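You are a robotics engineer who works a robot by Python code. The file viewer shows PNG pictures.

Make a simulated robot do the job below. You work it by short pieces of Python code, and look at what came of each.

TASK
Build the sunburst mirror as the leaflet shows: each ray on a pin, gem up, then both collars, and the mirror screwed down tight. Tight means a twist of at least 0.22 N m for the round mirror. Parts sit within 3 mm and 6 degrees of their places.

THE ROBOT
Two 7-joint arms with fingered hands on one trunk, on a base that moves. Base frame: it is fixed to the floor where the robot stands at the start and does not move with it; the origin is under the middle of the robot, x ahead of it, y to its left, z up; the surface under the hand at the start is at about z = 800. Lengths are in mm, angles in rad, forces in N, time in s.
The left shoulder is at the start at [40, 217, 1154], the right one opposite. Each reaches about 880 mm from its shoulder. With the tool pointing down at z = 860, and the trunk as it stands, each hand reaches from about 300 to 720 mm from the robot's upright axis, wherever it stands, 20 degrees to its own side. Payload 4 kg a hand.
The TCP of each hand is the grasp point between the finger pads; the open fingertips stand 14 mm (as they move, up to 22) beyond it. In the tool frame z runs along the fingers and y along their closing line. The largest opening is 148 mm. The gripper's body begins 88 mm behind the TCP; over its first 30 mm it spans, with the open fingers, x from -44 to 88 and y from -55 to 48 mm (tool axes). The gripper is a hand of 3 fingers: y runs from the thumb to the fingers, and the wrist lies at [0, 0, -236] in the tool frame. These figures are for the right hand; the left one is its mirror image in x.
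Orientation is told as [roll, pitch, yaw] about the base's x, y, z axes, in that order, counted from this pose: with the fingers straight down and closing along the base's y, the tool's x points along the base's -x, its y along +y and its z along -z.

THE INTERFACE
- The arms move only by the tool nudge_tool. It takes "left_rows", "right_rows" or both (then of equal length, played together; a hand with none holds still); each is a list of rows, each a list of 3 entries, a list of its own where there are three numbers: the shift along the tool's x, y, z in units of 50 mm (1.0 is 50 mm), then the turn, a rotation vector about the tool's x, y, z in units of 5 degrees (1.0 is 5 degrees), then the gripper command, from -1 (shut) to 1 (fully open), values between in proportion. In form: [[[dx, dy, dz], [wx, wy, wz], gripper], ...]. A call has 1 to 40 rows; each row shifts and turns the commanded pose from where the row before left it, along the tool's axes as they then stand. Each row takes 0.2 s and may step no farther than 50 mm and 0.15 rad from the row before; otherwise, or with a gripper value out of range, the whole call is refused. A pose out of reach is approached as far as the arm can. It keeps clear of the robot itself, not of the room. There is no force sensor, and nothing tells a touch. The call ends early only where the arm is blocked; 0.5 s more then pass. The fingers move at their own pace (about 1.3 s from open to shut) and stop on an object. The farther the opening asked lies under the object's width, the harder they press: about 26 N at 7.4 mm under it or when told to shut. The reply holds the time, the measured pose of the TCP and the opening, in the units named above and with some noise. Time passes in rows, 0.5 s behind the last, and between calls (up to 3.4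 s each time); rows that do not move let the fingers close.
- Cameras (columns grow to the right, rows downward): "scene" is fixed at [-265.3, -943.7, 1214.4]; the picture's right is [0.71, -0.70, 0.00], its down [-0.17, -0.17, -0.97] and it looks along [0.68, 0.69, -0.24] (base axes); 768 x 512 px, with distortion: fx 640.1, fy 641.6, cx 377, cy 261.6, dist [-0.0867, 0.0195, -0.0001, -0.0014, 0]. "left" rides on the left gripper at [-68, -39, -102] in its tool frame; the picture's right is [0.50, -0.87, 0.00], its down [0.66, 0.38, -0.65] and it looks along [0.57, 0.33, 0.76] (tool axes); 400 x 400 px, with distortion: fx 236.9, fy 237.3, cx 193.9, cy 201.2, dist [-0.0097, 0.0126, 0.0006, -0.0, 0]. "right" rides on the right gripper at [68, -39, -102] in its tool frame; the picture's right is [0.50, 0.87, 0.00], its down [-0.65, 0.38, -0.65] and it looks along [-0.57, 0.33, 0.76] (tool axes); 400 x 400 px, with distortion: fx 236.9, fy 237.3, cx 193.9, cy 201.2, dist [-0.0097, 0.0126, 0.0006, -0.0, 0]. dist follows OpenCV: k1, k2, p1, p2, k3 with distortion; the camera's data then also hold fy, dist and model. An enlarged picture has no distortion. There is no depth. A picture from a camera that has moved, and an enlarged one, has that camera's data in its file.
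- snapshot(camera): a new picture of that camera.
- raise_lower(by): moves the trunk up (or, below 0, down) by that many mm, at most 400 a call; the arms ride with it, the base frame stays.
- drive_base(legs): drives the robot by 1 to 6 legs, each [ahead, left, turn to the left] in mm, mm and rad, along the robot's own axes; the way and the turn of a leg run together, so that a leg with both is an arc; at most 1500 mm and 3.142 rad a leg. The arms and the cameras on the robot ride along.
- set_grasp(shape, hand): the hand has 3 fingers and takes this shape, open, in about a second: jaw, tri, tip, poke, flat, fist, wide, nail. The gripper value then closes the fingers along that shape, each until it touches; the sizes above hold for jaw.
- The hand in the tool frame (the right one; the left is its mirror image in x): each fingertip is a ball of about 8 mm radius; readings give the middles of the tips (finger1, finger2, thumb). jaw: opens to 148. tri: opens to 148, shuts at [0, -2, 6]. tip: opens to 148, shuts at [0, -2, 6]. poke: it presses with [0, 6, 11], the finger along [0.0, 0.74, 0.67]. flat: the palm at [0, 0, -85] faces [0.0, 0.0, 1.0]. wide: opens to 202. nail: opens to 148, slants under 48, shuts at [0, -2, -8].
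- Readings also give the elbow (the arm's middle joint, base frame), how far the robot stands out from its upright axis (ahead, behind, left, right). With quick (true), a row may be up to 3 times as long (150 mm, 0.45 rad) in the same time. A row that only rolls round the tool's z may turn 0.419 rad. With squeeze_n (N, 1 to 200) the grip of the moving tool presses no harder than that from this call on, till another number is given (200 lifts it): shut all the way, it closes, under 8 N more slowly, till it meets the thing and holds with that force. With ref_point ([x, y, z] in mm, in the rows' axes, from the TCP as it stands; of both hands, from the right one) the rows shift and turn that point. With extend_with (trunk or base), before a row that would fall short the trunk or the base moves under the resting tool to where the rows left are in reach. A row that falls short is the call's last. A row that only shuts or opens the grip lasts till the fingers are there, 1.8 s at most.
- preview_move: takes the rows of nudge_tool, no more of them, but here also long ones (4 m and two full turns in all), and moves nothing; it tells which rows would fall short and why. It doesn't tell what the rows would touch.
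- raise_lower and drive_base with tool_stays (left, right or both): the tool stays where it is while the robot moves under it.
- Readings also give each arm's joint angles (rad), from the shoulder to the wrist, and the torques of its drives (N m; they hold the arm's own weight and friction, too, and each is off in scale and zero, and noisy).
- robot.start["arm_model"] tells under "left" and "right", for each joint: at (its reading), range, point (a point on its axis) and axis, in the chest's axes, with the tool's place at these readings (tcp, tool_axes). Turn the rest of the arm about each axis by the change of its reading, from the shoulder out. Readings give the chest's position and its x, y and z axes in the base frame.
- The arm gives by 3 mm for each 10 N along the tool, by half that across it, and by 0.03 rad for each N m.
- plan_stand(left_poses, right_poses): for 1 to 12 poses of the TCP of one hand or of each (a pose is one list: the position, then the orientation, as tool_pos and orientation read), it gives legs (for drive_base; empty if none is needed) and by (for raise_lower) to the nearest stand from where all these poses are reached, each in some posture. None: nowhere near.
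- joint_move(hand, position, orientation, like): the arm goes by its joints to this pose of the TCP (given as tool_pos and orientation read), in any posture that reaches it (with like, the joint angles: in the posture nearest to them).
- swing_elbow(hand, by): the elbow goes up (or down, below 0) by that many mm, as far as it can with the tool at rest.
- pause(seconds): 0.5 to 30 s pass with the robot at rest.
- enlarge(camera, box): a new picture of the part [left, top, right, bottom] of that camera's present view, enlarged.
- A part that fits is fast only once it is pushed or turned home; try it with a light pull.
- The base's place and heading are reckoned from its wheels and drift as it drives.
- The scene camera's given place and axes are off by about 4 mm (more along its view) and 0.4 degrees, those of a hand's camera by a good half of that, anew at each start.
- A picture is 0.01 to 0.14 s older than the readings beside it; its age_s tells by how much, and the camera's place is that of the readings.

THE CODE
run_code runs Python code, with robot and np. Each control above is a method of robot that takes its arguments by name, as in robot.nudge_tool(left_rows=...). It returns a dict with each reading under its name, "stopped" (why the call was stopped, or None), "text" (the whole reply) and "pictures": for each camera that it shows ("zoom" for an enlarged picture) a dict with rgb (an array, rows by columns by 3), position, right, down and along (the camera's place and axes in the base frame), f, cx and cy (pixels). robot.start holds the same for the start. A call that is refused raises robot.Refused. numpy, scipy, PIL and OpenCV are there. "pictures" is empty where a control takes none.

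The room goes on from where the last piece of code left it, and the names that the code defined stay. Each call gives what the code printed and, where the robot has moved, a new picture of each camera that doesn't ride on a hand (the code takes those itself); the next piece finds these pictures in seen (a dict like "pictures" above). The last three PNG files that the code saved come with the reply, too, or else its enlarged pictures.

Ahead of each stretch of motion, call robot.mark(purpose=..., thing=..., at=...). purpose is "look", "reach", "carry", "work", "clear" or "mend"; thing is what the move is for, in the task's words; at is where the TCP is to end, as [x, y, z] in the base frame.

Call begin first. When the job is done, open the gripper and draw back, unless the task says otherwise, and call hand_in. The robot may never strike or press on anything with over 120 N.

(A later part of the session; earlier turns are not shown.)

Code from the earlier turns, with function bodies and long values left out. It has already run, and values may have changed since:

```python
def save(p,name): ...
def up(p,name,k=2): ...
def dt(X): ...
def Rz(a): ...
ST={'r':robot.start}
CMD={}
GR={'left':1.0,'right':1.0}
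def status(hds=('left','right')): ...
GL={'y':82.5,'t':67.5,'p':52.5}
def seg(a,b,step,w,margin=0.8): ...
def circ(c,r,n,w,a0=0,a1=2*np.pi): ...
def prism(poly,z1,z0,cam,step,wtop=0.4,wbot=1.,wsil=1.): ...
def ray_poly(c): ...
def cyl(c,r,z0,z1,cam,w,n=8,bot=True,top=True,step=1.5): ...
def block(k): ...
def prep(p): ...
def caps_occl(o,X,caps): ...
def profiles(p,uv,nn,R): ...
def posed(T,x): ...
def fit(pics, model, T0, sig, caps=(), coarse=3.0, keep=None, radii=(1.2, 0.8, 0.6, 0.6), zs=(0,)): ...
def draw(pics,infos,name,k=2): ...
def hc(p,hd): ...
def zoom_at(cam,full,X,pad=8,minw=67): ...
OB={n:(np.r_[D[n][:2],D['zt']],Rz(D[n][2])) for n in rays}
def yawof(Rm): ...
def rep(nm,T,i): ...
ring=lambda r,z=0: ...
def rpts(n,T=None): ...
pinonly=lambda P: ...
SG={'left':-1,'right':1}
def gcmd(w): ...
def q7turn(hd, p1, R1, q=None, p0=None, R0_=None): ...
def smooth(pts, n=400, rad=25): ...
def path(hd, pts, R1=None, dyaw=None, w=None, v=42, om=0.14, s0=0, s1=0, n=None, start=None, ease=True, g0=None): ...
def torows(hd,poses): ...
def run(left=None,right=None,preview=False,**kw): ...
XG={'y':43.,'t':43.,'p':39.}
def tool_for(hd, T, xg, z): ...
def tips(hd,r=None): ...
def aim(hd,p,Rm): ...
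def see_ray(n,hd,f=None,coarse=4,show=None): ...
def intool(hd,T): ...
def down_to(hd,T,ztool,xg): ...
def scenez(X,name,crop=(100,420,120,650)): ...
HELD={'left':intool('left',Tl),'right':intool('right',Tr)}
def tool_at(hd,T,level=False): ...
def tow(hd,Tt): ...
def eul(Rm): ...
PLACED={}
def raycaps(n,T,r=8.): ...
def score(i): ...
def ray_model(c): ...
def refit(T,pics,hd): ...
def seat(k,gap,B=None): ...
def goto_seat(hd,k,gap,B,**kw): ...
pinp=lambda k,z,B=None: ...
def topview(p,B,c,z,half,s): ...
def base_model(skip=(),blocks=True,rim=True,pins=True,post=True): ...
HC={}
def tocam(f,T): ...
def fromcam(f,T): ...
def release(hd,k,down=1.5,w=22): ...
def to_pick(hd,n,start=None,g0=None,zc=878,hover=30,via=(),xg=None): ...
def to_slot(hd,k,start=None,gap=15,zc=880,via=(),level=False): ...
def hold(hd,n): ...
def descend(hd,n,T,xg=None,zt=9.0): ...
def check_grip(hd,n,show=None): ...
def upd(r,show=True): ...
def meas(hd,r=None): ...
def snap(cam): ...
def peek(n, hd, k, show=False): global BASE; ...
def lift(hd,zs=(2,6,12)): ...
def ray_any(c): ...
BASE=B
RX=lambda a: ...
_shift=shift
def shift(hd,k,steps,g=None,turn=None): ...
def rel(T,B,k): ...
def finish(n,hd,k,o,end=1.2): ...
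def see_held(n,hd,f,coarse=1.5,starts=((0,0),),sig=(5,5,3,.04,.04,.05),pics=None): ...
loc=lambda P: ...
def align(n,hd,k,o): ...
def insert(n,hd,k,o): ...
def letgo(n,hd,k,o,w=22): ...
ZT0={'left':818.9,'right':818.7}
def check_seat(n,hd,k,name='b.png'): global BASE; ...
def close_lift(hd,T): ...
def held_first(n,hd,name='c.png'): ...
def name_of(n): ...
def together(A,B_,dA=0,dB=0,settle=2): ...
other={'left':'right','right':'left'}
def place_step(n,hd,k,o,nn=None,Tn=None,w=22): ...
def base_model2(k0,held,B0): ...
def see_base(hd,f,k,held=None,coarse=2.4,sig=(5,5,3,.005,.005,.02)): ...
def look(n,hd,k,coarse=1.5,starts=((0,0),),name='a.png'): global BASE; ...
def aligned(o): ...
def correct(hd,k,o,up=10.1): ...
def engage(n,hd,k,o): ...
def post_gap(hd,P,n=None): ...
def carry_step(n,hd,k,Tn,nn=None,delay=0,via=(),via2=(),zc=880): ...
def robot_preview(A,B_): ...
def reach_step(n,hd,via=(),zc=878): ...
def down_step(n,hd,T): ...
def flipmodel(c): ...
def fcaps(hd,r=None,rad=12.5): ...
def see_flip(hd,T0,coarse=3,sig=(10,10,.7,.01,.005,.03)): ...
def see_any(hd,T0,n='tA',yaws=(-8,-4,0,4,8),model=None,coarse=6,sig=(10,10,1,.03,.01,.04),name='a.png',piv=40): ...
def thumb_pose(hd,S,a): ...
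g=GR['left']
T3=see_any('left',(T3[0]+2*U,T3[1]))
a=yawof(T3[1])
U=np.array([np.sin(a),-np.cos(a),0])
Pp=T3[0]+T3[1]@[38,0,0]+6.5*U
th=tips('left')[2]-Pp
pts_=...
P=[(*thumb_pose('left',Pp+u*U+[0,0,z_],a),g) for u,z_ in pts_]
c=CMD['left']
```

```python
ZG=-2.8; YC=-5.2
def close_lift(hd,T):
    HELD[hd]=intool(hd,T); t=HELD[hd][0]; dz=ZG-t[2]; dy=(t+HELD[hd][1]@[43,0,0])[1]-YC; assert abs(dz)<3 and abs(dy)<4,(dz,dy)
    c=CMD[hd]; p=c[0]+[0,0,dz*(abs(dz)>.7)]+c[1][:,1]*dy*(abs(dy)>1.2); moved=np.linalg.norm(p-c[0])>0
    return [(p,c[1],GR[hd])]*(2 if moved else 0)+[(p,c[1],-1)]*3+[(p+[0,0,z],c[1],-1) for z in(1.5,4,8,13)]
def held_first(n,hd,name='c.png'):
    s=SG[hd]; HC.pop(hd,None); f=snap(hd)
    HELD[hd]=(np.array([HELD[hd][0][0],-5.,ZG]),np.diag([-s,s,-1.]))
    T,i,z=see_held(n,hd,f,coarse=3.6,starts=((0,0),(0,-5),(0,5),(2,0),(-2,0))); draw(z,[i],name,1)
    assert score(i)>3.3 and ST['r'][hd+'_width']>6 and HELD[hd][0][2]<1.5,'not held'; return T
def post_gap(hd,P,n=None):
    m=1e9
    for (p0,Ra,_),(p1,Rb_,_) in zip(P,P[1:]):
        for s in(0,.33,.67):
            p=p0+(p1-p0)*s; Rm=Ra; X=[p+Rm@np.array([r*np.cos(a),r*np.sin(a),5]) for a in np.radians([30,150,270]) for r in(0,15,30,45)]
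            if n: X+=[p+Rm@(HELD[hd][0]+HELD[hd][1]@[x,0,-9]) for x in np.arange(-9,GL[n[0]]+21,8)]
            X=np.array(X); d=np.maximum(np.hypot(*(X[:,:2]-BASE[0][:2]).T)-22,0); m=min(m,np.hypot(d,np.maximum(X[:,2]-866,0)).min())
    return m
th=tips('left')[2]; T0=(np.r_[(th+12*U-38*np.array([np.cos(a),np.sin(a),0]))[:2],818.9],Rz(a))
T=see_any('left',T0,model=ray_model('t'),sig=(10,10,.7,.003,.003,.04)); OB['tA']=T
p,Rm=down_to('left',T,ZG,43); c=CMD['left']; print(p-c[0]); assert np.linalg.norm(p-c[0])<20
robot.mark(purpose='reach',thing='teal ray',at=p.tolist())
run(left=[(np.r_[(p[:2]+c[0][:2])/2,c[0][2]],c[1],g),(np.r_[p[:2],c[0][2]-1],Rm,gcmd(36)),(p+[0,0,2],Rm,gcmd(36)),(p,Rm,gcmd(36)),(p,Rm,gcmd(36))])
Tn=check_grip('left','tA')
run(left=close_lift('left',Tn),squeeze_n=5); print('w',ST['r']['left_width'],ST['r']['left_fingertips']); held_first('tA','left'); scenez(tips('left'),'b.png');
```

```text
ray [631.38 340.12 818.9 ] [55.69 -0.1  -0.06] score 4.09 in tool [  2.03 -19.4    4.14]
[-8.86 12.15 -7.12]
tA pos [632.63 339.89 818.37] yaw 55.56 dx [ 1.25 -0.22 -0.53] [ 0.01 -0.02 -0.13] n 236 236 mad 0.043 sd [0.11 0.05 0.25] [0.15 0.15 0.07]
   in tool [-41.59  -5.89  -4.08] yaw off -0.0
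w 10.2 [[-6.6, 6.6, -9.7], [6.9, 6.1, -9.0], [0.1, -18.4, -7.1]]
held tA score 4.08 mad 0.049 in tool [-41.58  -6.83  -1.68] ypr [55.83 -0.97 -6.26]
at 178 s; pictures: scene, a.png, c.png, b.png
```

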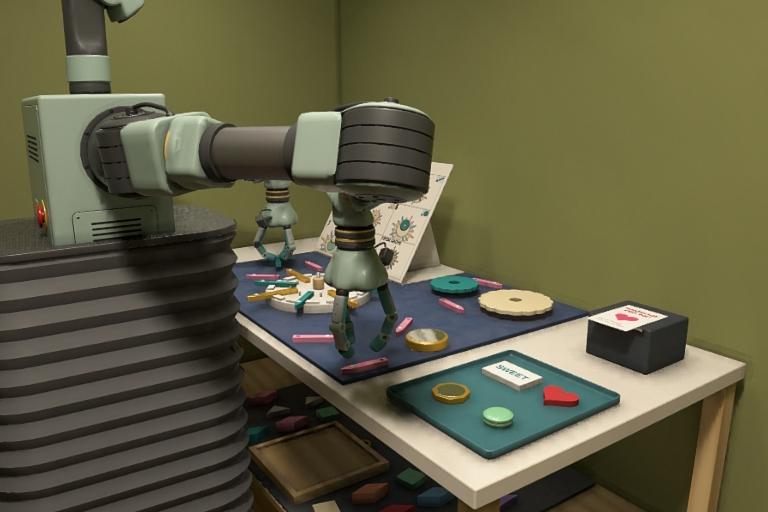

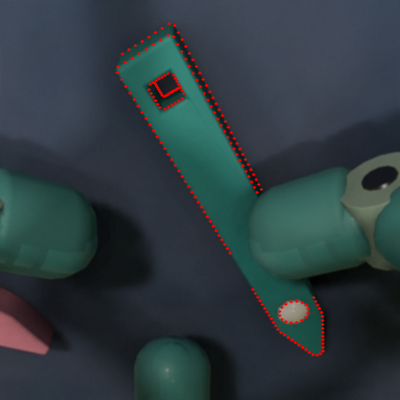

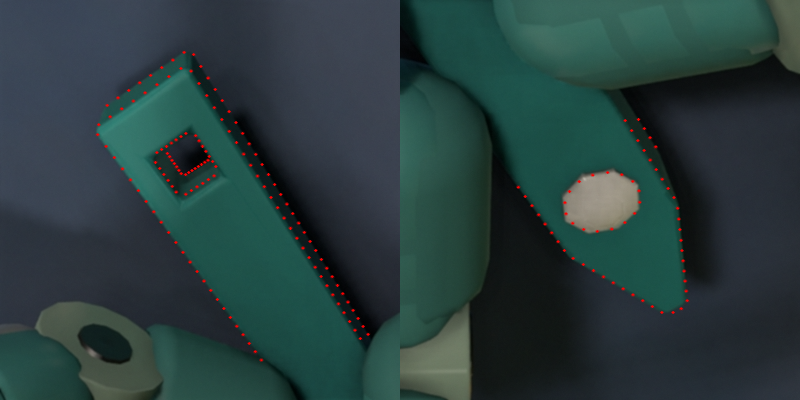

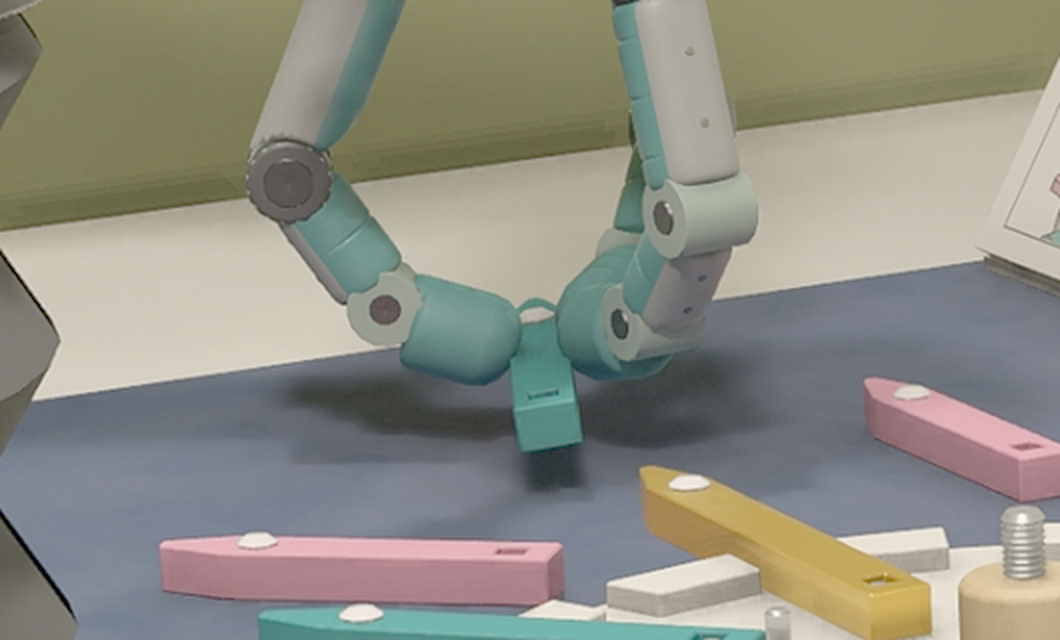

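```python
def carry_step(n,hd,k,Tn,nn=None,delay=0,via=(),via2=(),zc=864):
    oh=other[hd]
    if Tn is not None:
        robot.mark(purpose='reach',thing=name_of(n),at=meas(hd)[0].tolist())
        run(**{hd:close_lift(hd,Tn)},squeeze_n=5); print('w',ST['r'][hd+'_width'],ST['r'][hd+'_fingertips']); held_first(n,hd)
    P={}; P[hd],p=to_slot(hd,k,gap=14.5,via=via,zc=zc); g1=post_gap(hd,P[hd],n); P[hd]=hold(hd,delay)+P[hd]
    P[oh]=to_pick(oh,nn,via=via2,zc=866,hover=17)[0] if nn else hold(oh,2); g2=post_gap(oh,P[oh]); print('post gaps %.0f %.0f'%(g1,g2)); assert min(g1,g2)>7
    r=robot_preview(P['left'],P['right'])
    robot.mark(purpose='carry',thing=name_of(n),at=p.tolist())
    together(P['left'],P['right']); print([ (h_,np.array(ST['r'][h_+'_joint angles']),dt(ST['r'][h_+'_elbow'])) for h_ in('left','right')],'w',ST['r'][hd+'_width'])
    assert ST['r'][hd+'_width']>5,'dropped'
    T,B,o=look(n,hd,k,coarse=4.2); T2=None
    if nn: T2,i=see_ray(nn,oh,coarse=6); print('score %.2f'%score(i)); draw([i['S'][0]['p']],[i],'b.png',1); OB[nn]=T2
    return o,T2
o,_=carry_step('tA','left',2,None)
```

```text
to slot 2 turn -23 q [ 1.34  0.45 -1.41  1.43 -2.46  2.11  2.58] ik 0.0
post gaps 34 343
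[('left', array([ 1.32,  0.46, -1.35,  1.47, -2.53,  2.18,  2.56]), array([ 443.,  469., 1072.])), ('right', array([ 1.71,  1.18, -1.99,  2.43, -2.24,  1.6 , -0.72]), array([ 278., -433., 1162.]))] w 10.2
held tA score 4.79 mad 0.043 in tool [-41.51  -7.13  -2.05] ypr [33.08  0.48 -2.61]
base [556.14  92.92 827.91] ypr [-11.89  -0.09  -0.21] n 273 mad 0.108 score 3.38
   REL rad 1.80 lat 1.27 up 17.05 slat 1.25 sup 16.75 yaw -0.03 pitch 0.40 roll -2.41
at 181 s; pictures: scene, a.png
```

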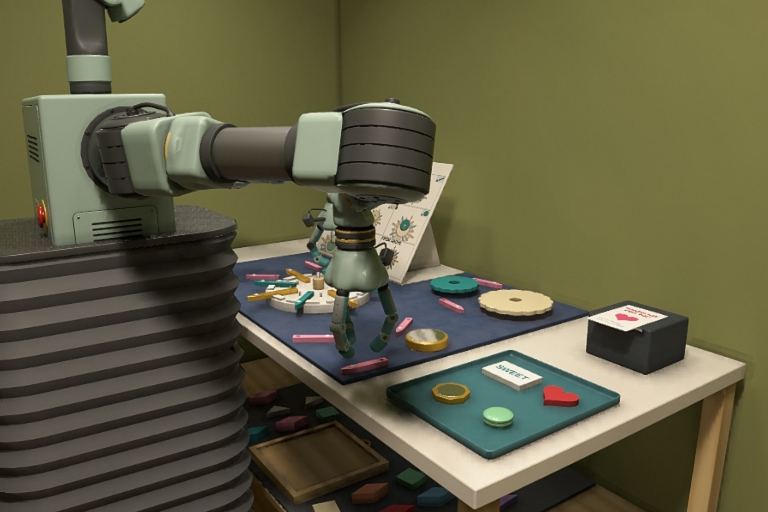

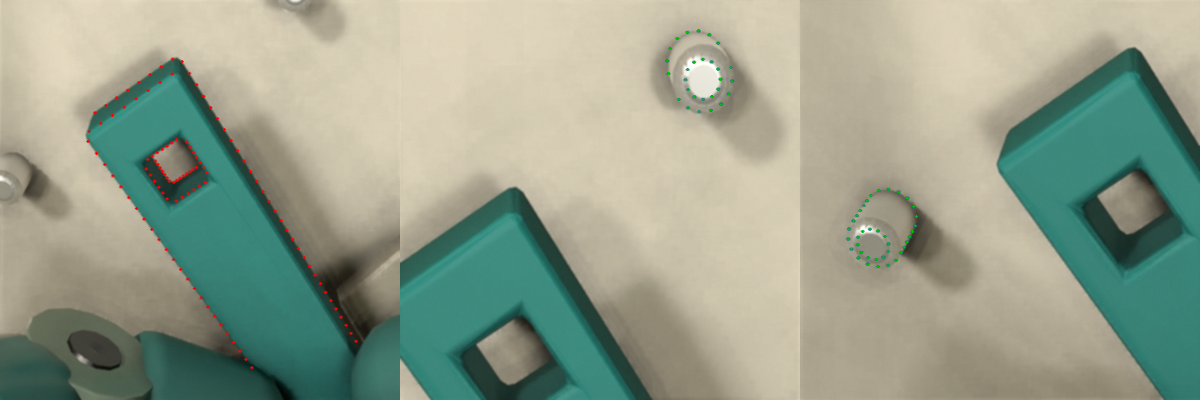

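```python
def insert(n,hd,k,o):
    o=align(n,hd,k,o); o=engage(n,hd,k,o); T,B,o=finish(n,hd,k,o,end=1.8)
    assert o['sup']<3.9 and o['up']<5,'not in the slot'; return o
def letgo(n,hd,k,o,w=23):
    robot.mark(purpose='clear',thing=name_of(n),at=(meas(hd)[0]+[0,0,10]).tolist())
    c=CMD[hd]; g=gcmd(w)
    run(**{hd:[(c[0],c[1],g)]+[(c[0]+[0,0,z],c[1],g) for z in(3,9,14)]}); PLACED[k]=n; HC.pop(hd,None)
    return check_seat(n,hd,k)
def place_step(n,hd,k,o,nn=None,Tn=None,w=23):
    oh=other[hd]; P={hd:correct(hd,k,o)}
    if nn: Q=descend(oh,nn,Tn,zt=ZG); P[oh]=Q+[Q[-1]]
    run(**P); T,B,o=look(n,hd,k,coarse=.6)
    o=insert(n,hd,k,o); letgo(n,hd,k,o,w)
    if nn: return check_grip(oh,nn)
place_step('tA','left',2,o)
```

```text
held tA score 4.18 mad 0.036 in tool [-41.57  -7.28  -2.4 ] ypr [32.98  0.54 -0.66]
base [558.33  93.63 828.37] ypr [-11.95   0.08  -0.12] n 309 mad 0.131 score 3.29
   REL rad -0.53 lat -0.98 up 9.41 slat -1.04 sup 9.12 yaw -0.08 pitch 0.39 roll -0.64
   in-hand change [-0.03  0.15 -0.1 ] [-0.18 -0.15 -0.04] score 4.44
base [558.3   92.24 827.  ] ypr [-11.98  -0.04  -0.06] n 283 mad 0.129 score 3.44
   REL rad -0.01 lat -0.50 up 4.79 slat -0.62 sup 4.46 yaw -0.15 pitch 0.45 roll -0.58
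   in-hand change [ 0.01 -0.03  0.02] [-0.02  0.43 -0.09] score 4.57
base [557.08  93.3  827.56] ypr [-11.93   0.03   0.02] n 308 mad 0.120 score 3.51
   REL rad 0.34 lat -0.45 up 2.35 slat -0.53 sup 1.55 yaw -0.10 pitch 1.06 roll -0.76
base [557.38  93.09 828.28] ypr [-11.96  -0.08  -0.12] n 328 mad 0.119 score 3.44
   REL rad 0.25 lat -0.46 up 0.52 slat -0.61 sup 0.68 yaw -0.20 pitch -0.22 roll -0.46
at 187 s; pictures: scene, a.png, b.png
```

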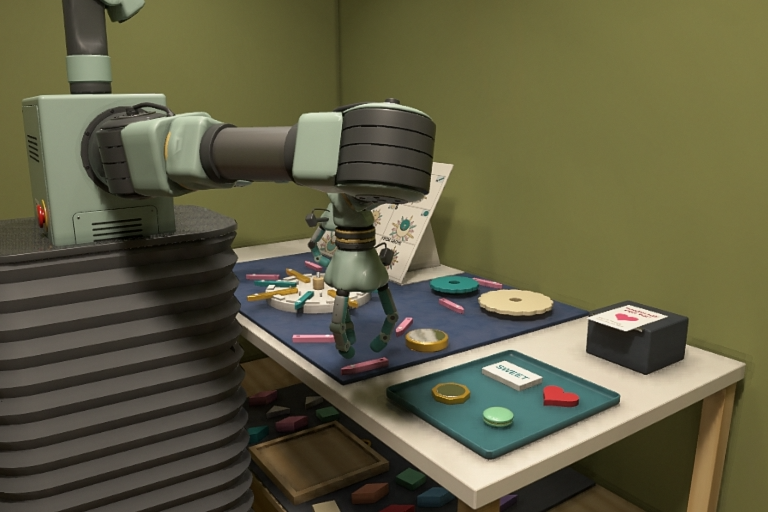

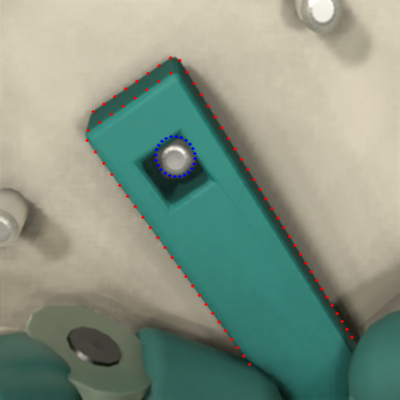

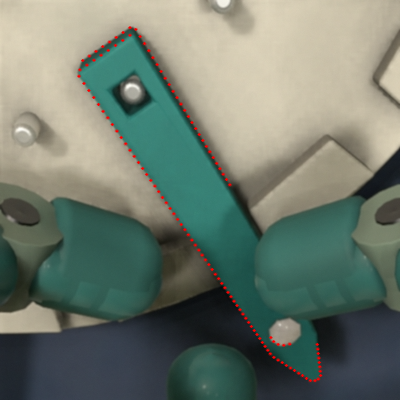

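```python
robot.mark(purpose='reach',thing='pink rays',at=meas('right')[0].tolist())
upd(robot.set_grasp(shape='nail',hand='right')); GR['right']=1.0
TG,i=see_ray('pG','right',coarse=6); print(score(i)); OB['pG']=TG
pr,Rr_=down_to('right',TG,ZG+22,43); PR=hold('right',1); PR=[(PR[0][0],PR[0][1],gcmd(36))]*5+path('right',[pr],Rr_,w=36,v=6,g0=gcmd(36))
PL,pl=to_pick('left','pA',zc=864,hover=17); print(post_gap('left',PL)); robot_preview(PL,PR)
together(PL,PR); status()
TG,i=see_ray('pG','right',coarse=6); print(score(i)); TA,i2=see_ray('pA','left',coarse=6); print(score(i2)); draw([i['S'][0]['p'],i2['S'][0]['p']],[i,i2],'b.png',1); OB['pA']=TA
assert min(score(i),score(i2))>3.5
Tn=down_step('pG','right',TG)
```

```text
pG pos [ 394.81 -264.42  819.95] yaw 165.42 dx [0.13 0.03 1.25] [ 0.14 -0.05 -0.08] n 219 219 mad 0.065 sd [0.09 0.07 0.31] [0.16 0.16 0.08]
5.45644629129848
to pA turn 46 q [ 1.26  0.75 -1.24  1.31 -2.47  1.98  3.01] ik 0.0
52.634832626932265
left pos [718.1 312.2 842.8] ori [  -0.11    0.   -101.01] w 34.8 q [ 1.2   0.74 -1.12  1.34 -2.59  2.08  2.95] elb [ 383.  556. 1060.]
    err [-3.23 -1.13  0.44] [0.02 0.11 0.03] tips [[-21.8, 12.6, -7.9], [22.4, 12.8, -7.1], [-0.1, -26.4, -9.0]]
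right pos [ 352.5 -261.2  839.2] ori [  0.17  -0.46 165.13] w 36.9 q [ 1.66  1.18 -2.    2.4  -2.27  1.57 -0.72] elb [ 283. -434. 1156.]
    err [-0.78  1.29  2.65] [-0.02  0.18 -0.37] tips [[21.4, 12.4, -8.3], [-21.6, 12.6, -8.4], [0.0, -26.6, -7.9]]
t 191.4 base [88.9, 95.1, -0.188] chest [98.1, 95.6, 1152.5]
pG pos [ 394.62 -264.67  819.77] yaw 165.45 dx [-0.19 -0.25  1.07] [ 0.12 -0.06  0.03] n 205 205 mad 0.063 sd [0.09 0.07 0.29] [0.16 0.16 0.09]
5.220060365845052
pA pos [702.55 269.94 819.04] yaw 78.91 dx [-1.78 -0.97  0.14] [ 0.01  0.05 -0.04] n 202 202 mad 0.031 sd [0.11 0.07 0.35] [0.16 0.16 0.09]
5.274587159091974
pG pos [ 394.83 -265.15  819.53] yaw 165.35 dx [ 0.21 -0.47  0.83] [ 0.07 -0.12 -0.1 ] n 212 215 mad 0.066 sd [0.08 0.07 0.25] [0.16 0.15 0.08]
   in tool [43.37 -6.56 -2.83] yaw off -0.1
at 193 s; pictures: scene, b.png
```

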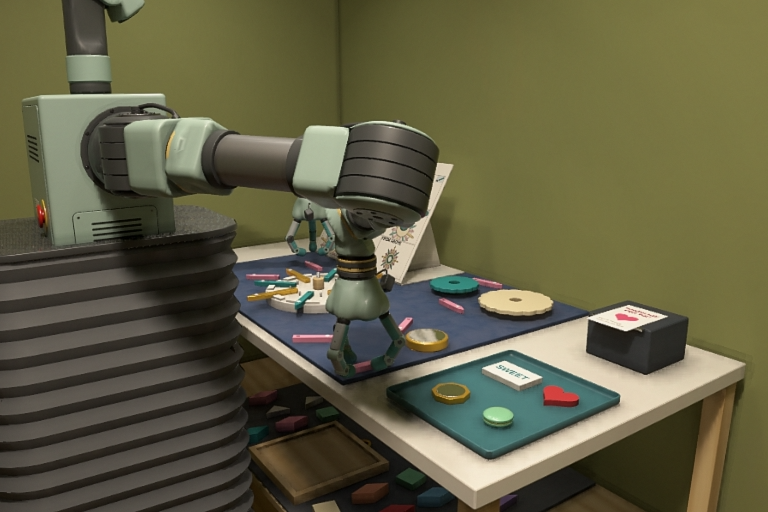

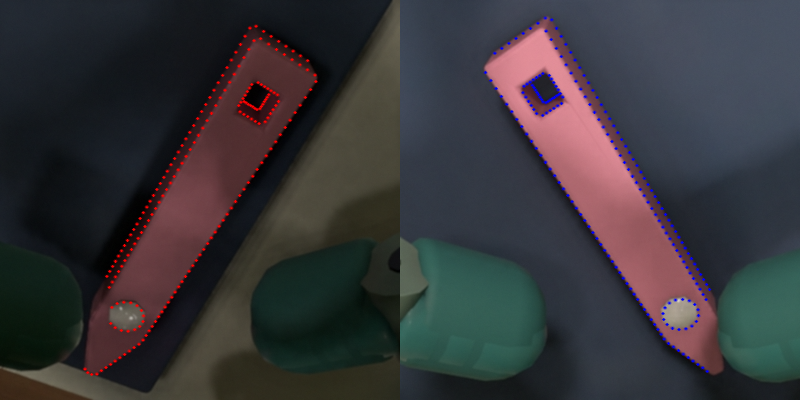

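```python
o,_=carry_step('pG','right',9,Tn); zb,ib=ST['zb']; draw(zb[2:],[ib],'b.png',1)
```

```text
w 11.3 [[7.4, 6.3, -8.7], [-8.2, 5.7, -9.4], [-0.3, -18.3, -7.0]]
held pG score 5.06 mad 0.047 in tool [42.5  -7.16 -3.05] ypr [165.48   0.24   4.2 ]
to slot 9 turn 25 q [ 1.64  0.14 -1.88  1.96 -2.02  1.41 -0.53] ik 0.0
post gaps 29 230
[('left', array([ 1.17,  0.73, -1.09,  1.34, -2.62,  2.08,  2.95]), array([ 383.,  552., 1059.])), ('right', array([ 1.53,  0.17, -1.78,  1.97, -2.15,  1.56, -0.58]), array([ 479., -136., 1139.]))] w 11.2
held pG score 3.92 mad 0.046 in tool [42.61 -7.04 -2.12] ypr [-169.82   -0.64    1.75]
base [558.29  93.4  828.85] ypr [-11.68  -0.11  -0.08] n 258 mad 0.141 score 3.53
   REL rad -0.73 lat 1.89 up 10.89 slat 1.42 sup 11.43 yaw -0.63 pitch -0.72 roll 1.63
at 200 s; pictures: scene, c.png, a.png, b.png
```

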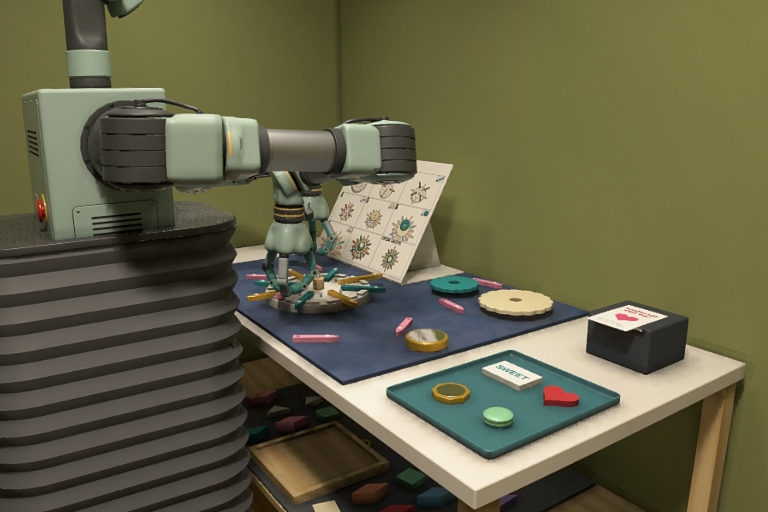

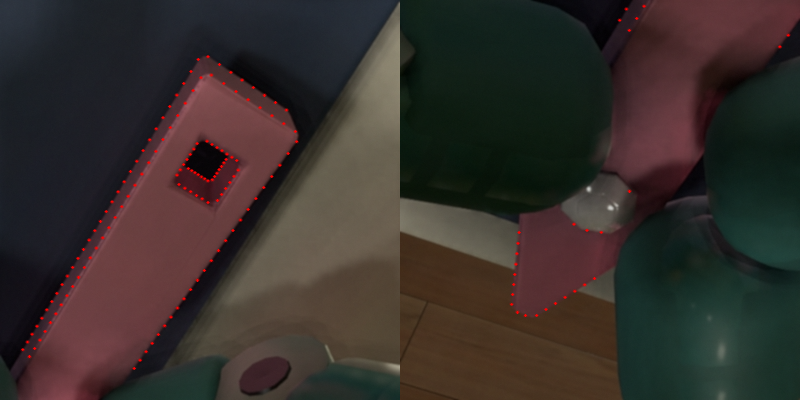

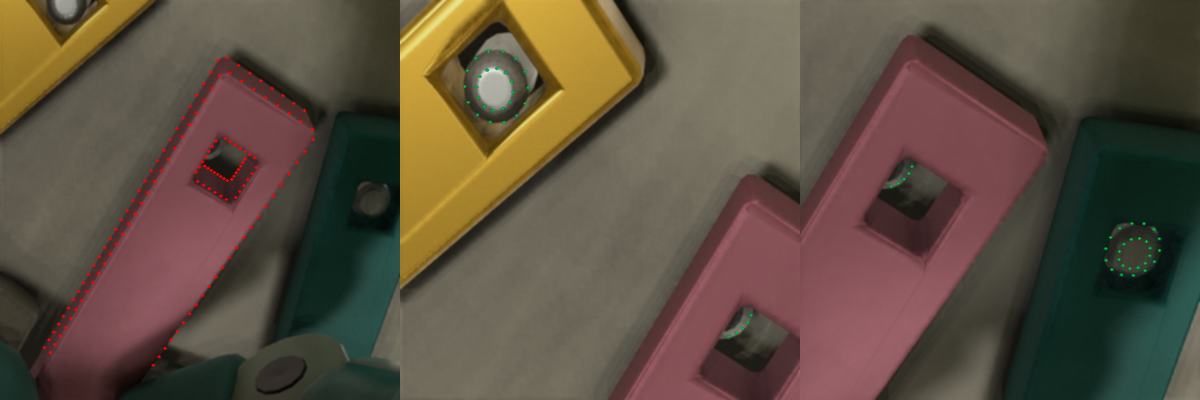

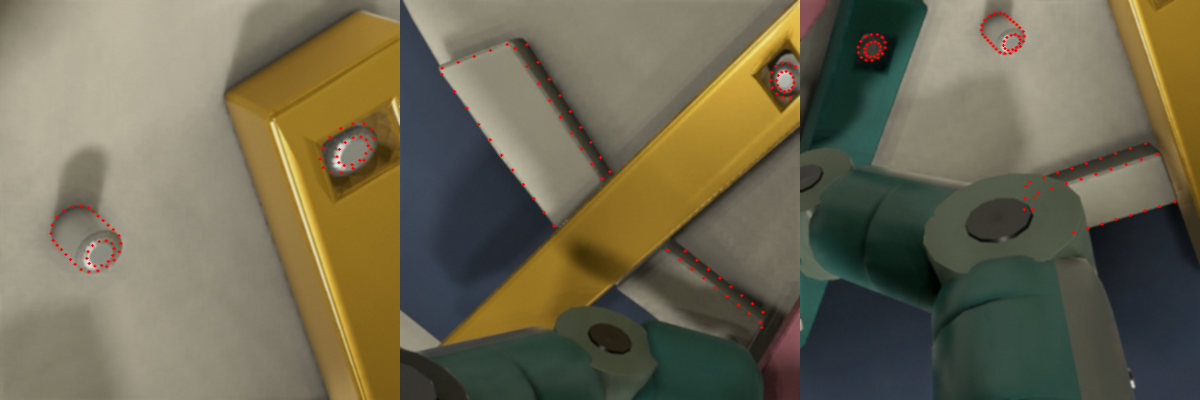

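```python
import inspect
status()
```

```text
left pos [717.9 312.1 842.9] ori [  -0.11    0.   -101.01] w 34.8 q [ 1.17  0.73 -1.09  1.34 -2.62  2.08  2.95] elb [ 383.  552. 1059.]
    err [-3.43 -1.23  0.54] [0.02 0.11 0.03] tips [[-21.8, 12.6, -7.9], [22.4, 12.8, -7.1], [-0.1, -26.4, -9.0]]
right pos [459.72  66.51 845.9 ] ori [  -4.24   -0.11 -169.94] w 11.2 q [ 1.53  0.17 -1.78  1.97 -2.15  1.56 -0.58] elb [ 479. -136. 1139.]
    err [1.31 0.47 0.62] [ 0.15 -0.21 -0.31] tips [[7.4, 6.3, -8.7], [-7.9, 6.4, -10.5], [-0.3, -18.3, -7.0]]
t 199.5 base [88.9, 95.1, -0.188] chest [99.3, 96.1, 1159.4]
at 200 s; pictures: none, as the robot has not moved
```

```python
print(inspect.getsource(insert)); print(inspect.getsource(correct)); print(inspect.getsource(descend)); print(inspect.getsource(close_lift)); print(GL,XG,ZG,YC,ZT0)
Tn=place_step('pG','right',9,o,'pA',TA,w=21)
```

```text
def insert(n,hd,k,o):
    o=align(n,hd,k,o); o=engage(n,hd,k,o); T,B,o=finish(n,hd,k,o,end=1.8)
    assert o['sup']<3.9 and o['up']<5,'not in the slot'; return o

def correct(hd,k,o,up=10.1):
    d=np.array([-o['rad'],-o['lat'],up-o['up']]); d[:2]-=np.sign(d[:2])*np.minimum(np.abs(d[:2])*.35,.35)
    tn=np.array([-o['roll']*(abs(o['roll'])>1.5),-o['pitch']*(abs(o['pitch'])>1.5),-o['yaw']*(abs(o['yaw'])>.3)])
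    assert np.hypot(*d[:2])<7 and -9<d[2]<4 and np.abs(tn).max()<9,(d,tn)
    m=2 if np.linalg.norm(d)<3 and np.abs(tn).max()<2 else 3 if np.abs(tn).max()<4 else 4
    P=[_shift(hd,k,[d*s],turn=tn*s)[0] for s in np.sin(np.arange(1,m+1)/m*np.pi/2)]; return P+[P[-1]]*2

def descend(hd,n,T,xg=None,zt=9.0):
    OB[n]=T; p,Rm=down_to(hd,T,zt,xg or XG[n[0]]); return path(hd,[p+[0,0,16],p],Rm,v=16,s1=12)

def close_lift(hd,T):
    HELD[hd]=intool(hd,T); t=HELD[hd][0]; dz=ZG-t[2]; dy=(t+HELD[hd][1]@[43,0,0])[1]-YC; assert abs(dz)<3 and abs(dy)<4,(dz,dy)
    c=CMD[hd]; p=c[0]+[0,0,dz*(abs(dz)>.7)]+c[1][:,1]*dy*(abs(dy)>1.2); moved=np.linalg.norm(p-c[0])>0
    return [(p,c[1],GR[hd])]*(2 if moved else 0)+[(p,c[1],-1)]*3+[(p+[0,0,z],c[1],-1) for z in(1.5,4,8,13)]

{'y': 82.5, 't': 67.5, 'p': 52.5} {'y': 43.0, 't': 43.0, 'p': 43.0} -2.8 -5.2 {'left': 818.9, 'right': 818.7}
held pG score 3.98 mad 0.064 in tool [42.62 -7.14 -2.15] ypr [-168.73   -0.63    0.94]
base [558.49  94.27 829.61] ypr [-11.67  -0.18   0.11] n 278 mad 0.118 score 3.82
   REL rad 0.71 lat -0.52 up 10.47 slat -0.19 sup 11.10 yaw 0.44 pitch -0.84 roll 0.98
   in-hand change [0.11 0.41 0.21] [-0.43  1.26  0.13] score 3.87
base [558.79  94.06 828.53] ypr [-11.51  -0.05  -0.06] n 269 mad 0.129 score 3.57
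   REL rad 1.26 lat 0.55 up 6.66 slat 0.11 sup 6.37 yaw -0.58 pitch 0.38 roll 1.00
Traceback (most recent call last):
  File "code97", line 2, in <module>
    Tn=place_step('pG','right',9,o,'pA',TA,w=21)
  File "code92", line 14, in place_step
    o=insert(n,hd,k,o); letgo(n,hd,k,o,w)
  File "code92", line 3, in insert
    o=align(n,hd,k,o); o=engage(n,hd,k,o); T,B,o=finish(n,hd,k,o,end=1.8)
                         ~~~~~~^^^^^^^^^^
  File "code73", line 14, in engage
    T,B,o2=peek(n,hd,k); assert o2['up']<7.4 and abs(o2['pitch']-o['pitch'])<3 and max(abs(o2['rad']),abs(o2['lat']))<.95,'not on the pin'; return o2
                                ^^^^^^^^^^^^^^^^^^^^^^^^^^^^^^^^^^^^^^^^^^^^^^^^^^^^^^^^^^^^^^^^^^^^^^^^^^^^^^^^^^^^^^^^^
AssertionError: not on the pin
at 202 s; pictures: scene, a.png
```

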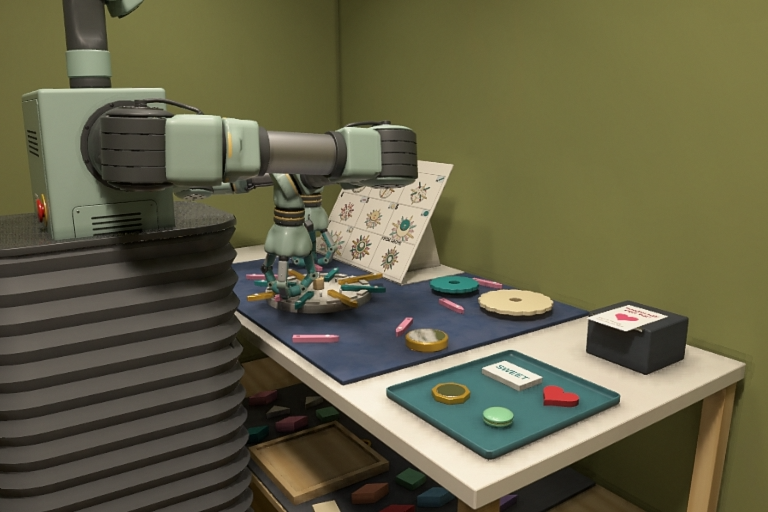

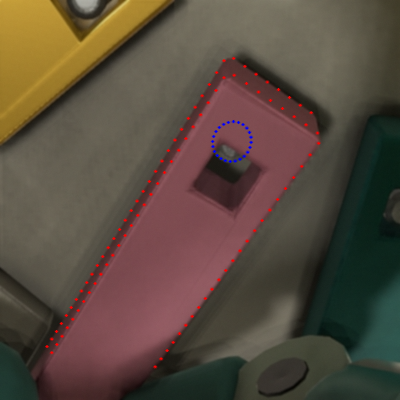

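```python
for _ in range(2):
    T,B,o=look('pG','right',9,coarse=.6)
f=snap('right'); z=zoom_at('right',f,[T[0]+T[1]@[x,y,zz] for x in(-5,5) for y in(-5,5) for zz in(0,-9)],pad=4); save(z,'c.png') if False else up(z,'c.png',2); up(f,'b.png',2)
```

```text
held pG score 3.93 mad 0.054 in tool [42.44 -7.36 -4.3 ] ypr [-169.22    2.24    1.91]
base [558.77  94.03 828.59] ypr [-11.54  -0.07  -0.04] n 266 mad 0.137 score 3.59
   REL rad 1.02 lat 0.27 up 8.58 slat 0.14 sup 6.93 yaw -0.17 pitch 2.19 roll 1.85
held pG score 3.90 mad 0.055 in tool [42.49 -7.48 -4.58] ypr [-169.16    2.43    2.19]
base [558.79  94.01 828.61] ypr [-11.58  -0.07  -0.02] n 263 mad 0.132 score 3.59
   REL rad 0.95 lat 0.22 up 8.85 slat 0.15 sup 7.07 yaw -0.09 pitch 2.38 roll 2.14
at 202 s; pictures: a.png, c.png, b.png
```

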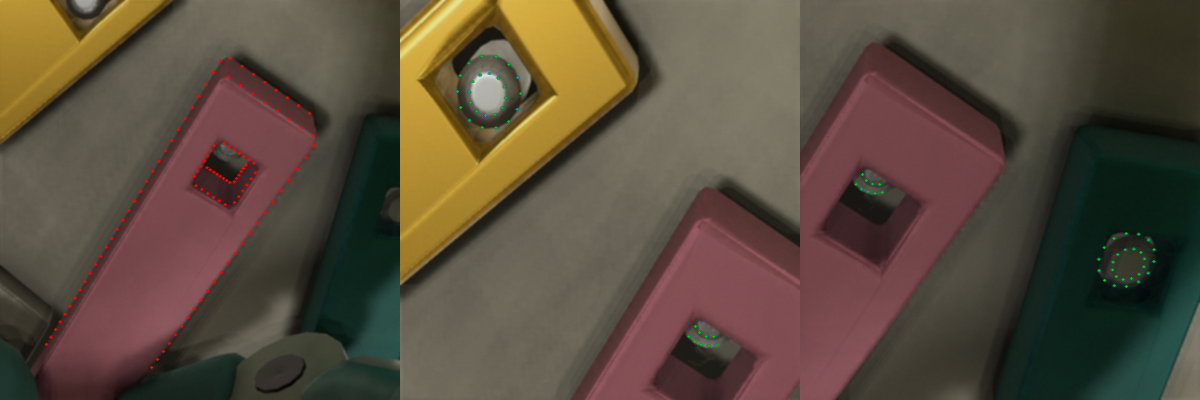

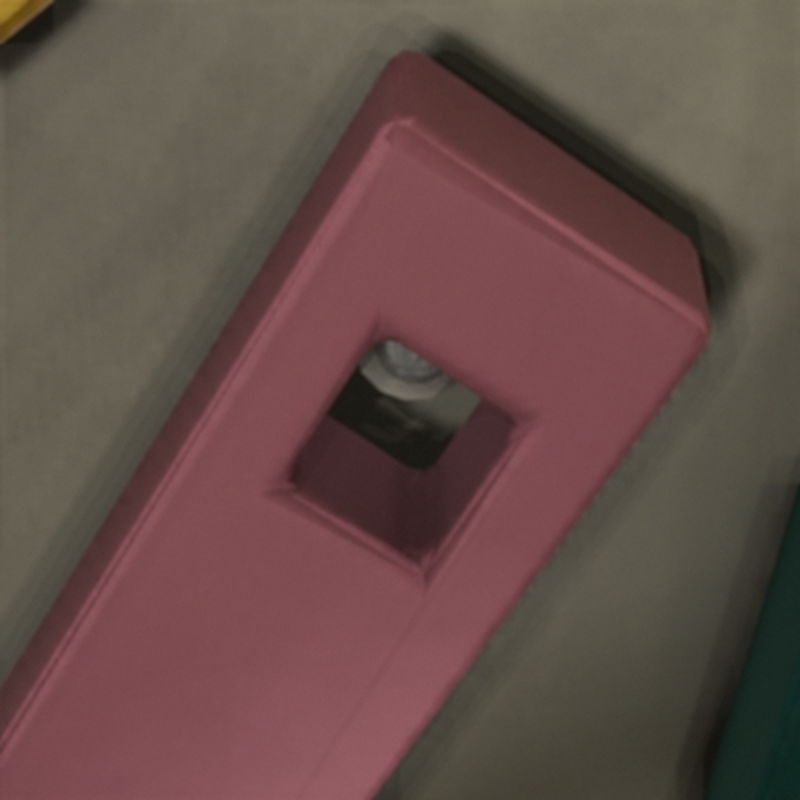

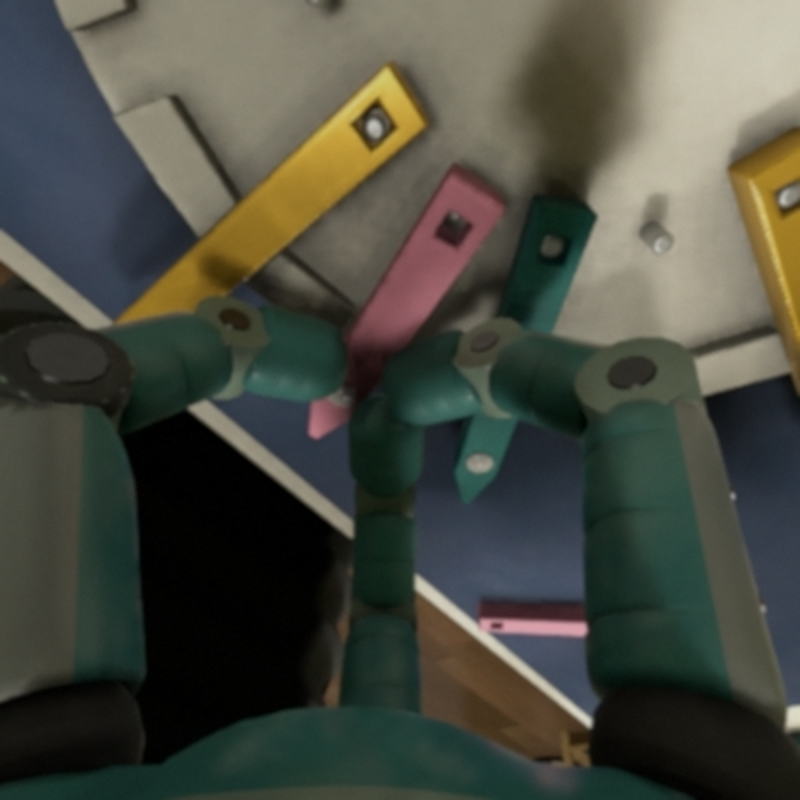

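```python
robot.mark(purpose='carry',thing=name_of('pG'),at=meas('right')[0].tolist())
run(right=shift('right',9,[(-.6,-.15,.4),(-1.0,-.25,.2),(-1.0,-.25,-.5),(-1.0,-.25,-.5)]))
T,B,o=look('pG','right',9,coarse=.6); T,B,o=look('pG','right',9,coarse=.6)
```

```text
held pG score 3.76 mad 0.061 in tool [42.16 -7.16 -5.66] ypr [-168.57    4.45    0.58]
base [559.9   91.86 830.36] ypr [-11.73  -0.24   0.12] n 267 mad 0.140 score 3.60
   REL rad 0.09 lat -0.82 up 8.80 slat -0.31 sup 5.67 yaw 0.67 pitch 4.18 roll 0.59
held pG score 3.76 mad 0.054 in tool [42.17 -7.18 -5.75] ypr [-168.57    4.5     0.47]
base [559.95  91.81 830.52] ypr [-11.79  -0.27   0.12] n 267 mad 0.139 score 3.70
   REL rad 0.11 lat -0.83 up 8.77 slat -0.29 sup 5.61 yaw 0.72 pitch 4.21 roll 0.48
at 203 s; pictures: scene, a.png
```

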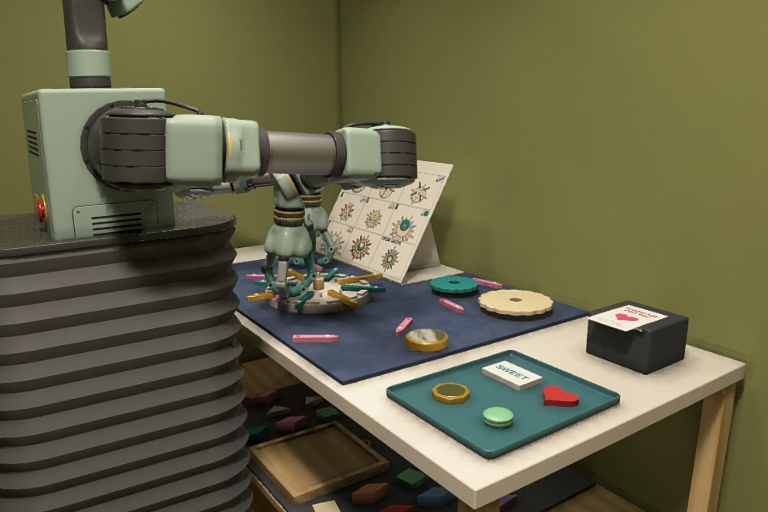

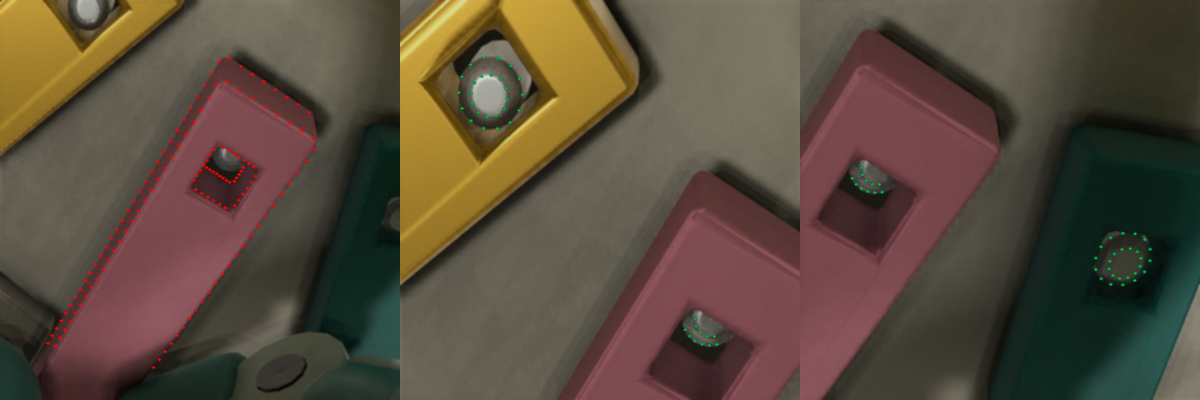

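```python
run(right=shift('right',9,[(0,.4,.3),(-.05,.7,.3),(-.05,.7,.3)]))
T,B,o=look('pG','right',9,coarse=1.2); T,B,o=look('pG','right',9,coarse=.6)
```

```text
held pG score 3.72 mad 0.055 in tool [42.16 -7.15 -5.67] ypr [-168.59    4.48    0.43]
base [558.59  93.77 829.23] ypr [-11.59  -0.04  -0.09] n 271 mad 0.128 score 3.61
   REL rad 0.23 lat -0.08 up 8.95 slat 0.29 sup 5.59 yaw 0.50 pitch 4.48 roll 0.33
held pG score 3.71 mad 0.049 in tool [42.17 -7.16 -5.72] ypr [-168.59    4.52    0.41]
base [558.59  93.72 829.4 ] ypr [-11.64  -0.13  -0.01] n 268 mad 0.130 score 3.54
   REL rad 0.19 lat -0.09 up 8.94 slat 0.31 sup 5.65 yaw 0.54 pitch 4.40 roll 0.35
at 204 s; pictures: scene, a.png
```

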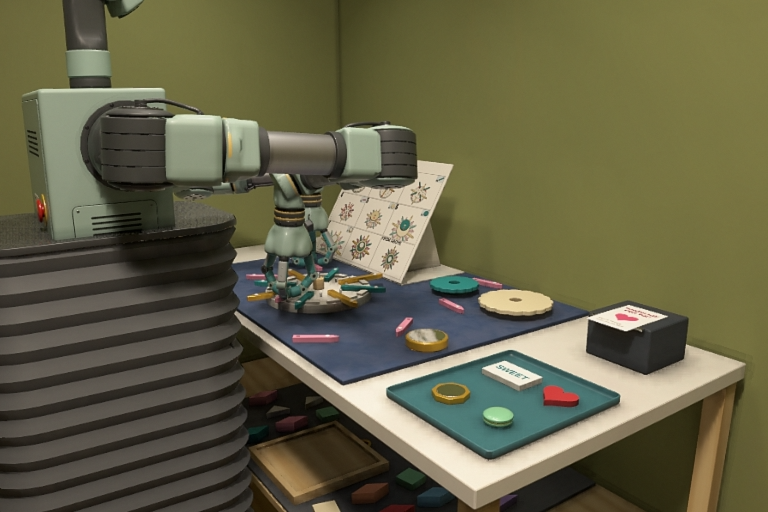

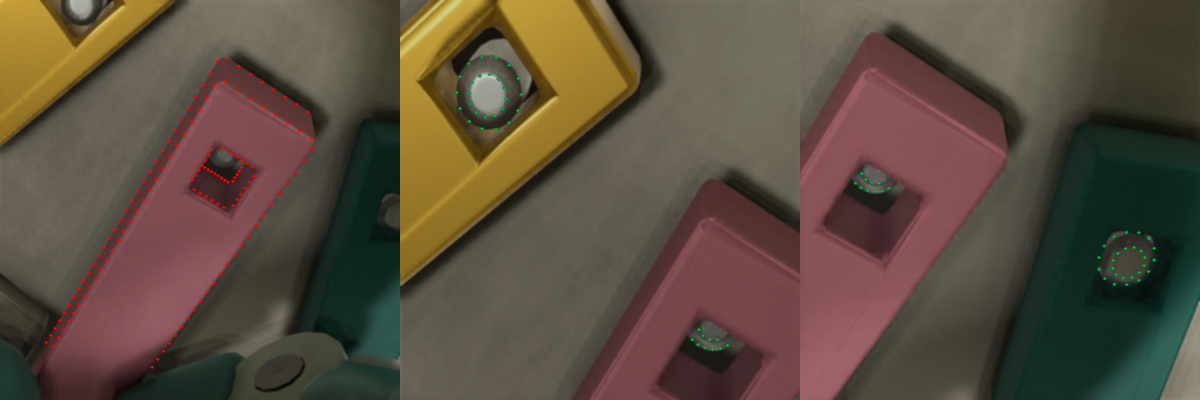

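```python
P=[_shift('right',9,[(-.12*s,.05*s,-3.3*s)],turn=np.array([0,-4.0*s,-.3*s]))[0] for s in(.25,.6,1)]
run(right=P+[P[-1]])
T,B,o=look('pG','right',9,coarse=1.2); T,B,o=look('pG','right',9,coarse=.6)
```

```text
held pG score 3.89 mad 0.034 in tool [42.08 -8.23 -7.24] ypr [-168.03    2.37    4.04]
base [558.39  94.69 827.18] ypr [-11.52  -0.1   -0.17] n 251 mad 0.130 score 3.40
   REL rad 0.01 lat -0.07 up 7.56 slat 0.67 sup 5.80 yaw 0.99 pitch 2.34 roll 3.85
held pG score 3.89 mad 0.030 in tool [42.11 -8.3  -7.41] ypr [-167.99    2.47    4.25]
base [558.33  94.68 827.08] ypr [-11.53  -0.05  -0.19] n 254 mad 0.121 score 3.43
   REL rad -0.10 lat -0.08 up 7.79 slat 0.69 sup 5.91 yaw 1.04 pitch 2.50 roll 4.06
at 205 s; pictures: scene, a.png
```

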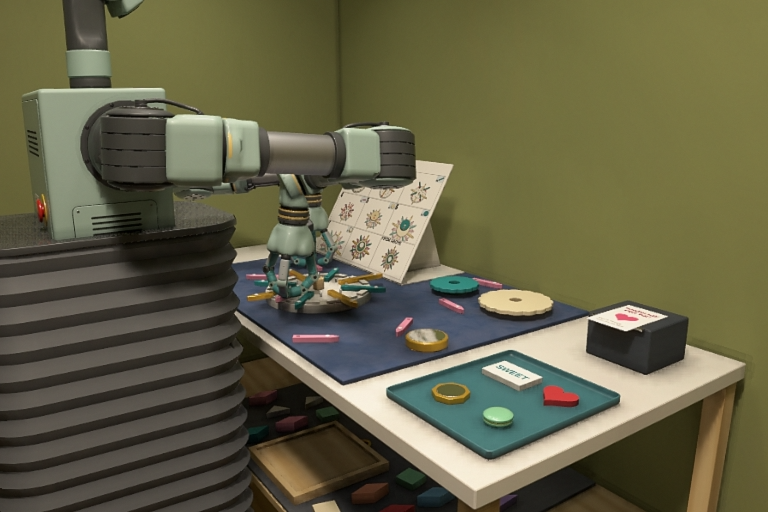

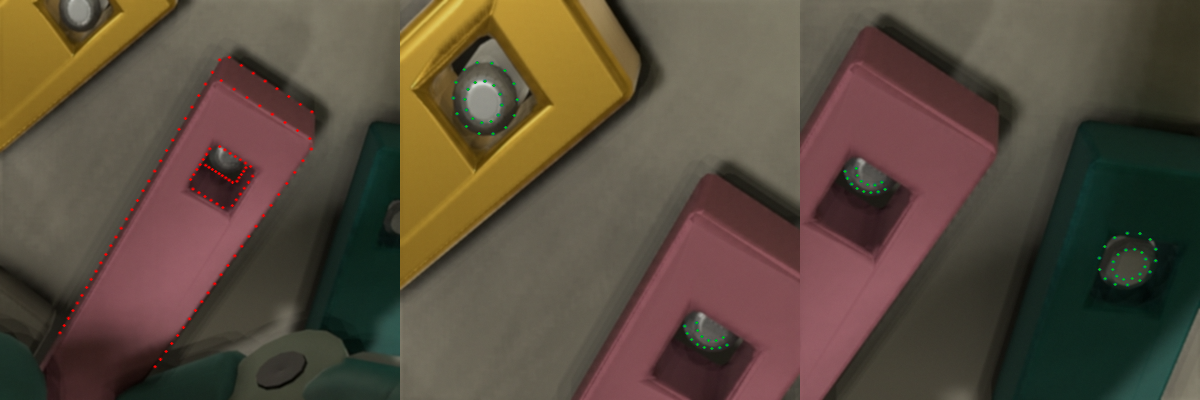

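```python
status()
f=snap('right'); z=zoom_at('right',f,[T[0]+T[1]@[x,y,zz] for x in(-5,5) for y in(-5,5) for zz in(0,-9)],pad=4); up(z,'a.png',2)
z=zoom_at('right',f,[T[0]+T[1]@[x,y,zz] for x in(25,72) for y in(-15,15) for zz in(0,-9)],pad=4); up(z,'b.png',2)
scenez(meas('right')[0],'c.png')
```

```text
left pos [716.1 312.  817.1] ori [  -0.11   -0.06 -101.01] w 34.8 q [ 1.11  0.72 -1.07  1.32 -2.62  2.03  2.96] elb [ 379.  551. 1044.]
    err [-3.26 -0.37  1.41] [-0.01  0.24  0.11] tips [[-21.8, 12.6, -7.9], [22.4, 12.8, -7.1], [-0.1, -26.4, -9.0]]
right pos [458.37  69.14 838.63] ori [  -5.5    -3.95 -170.  ] w 10.5 q [ 1.51  0.17 -1.78  1.91 -2.08  1.56 -0.65] elb [ 478. -137. 1130.]
    err [-1.33  2.24 -0.5 ] [-0.3  -0.16 -0.28] tips [[6.3, 5.9, -10.1], [-7.4, 4.2, -10.9], [0.4, -16.4, -6.3]]
t 204.7 base [88.9, 95.1, -0.188] chest [99.3, 96.1, 1159.4]
at 205 s; pictures: a.png, b.png, c.png
```

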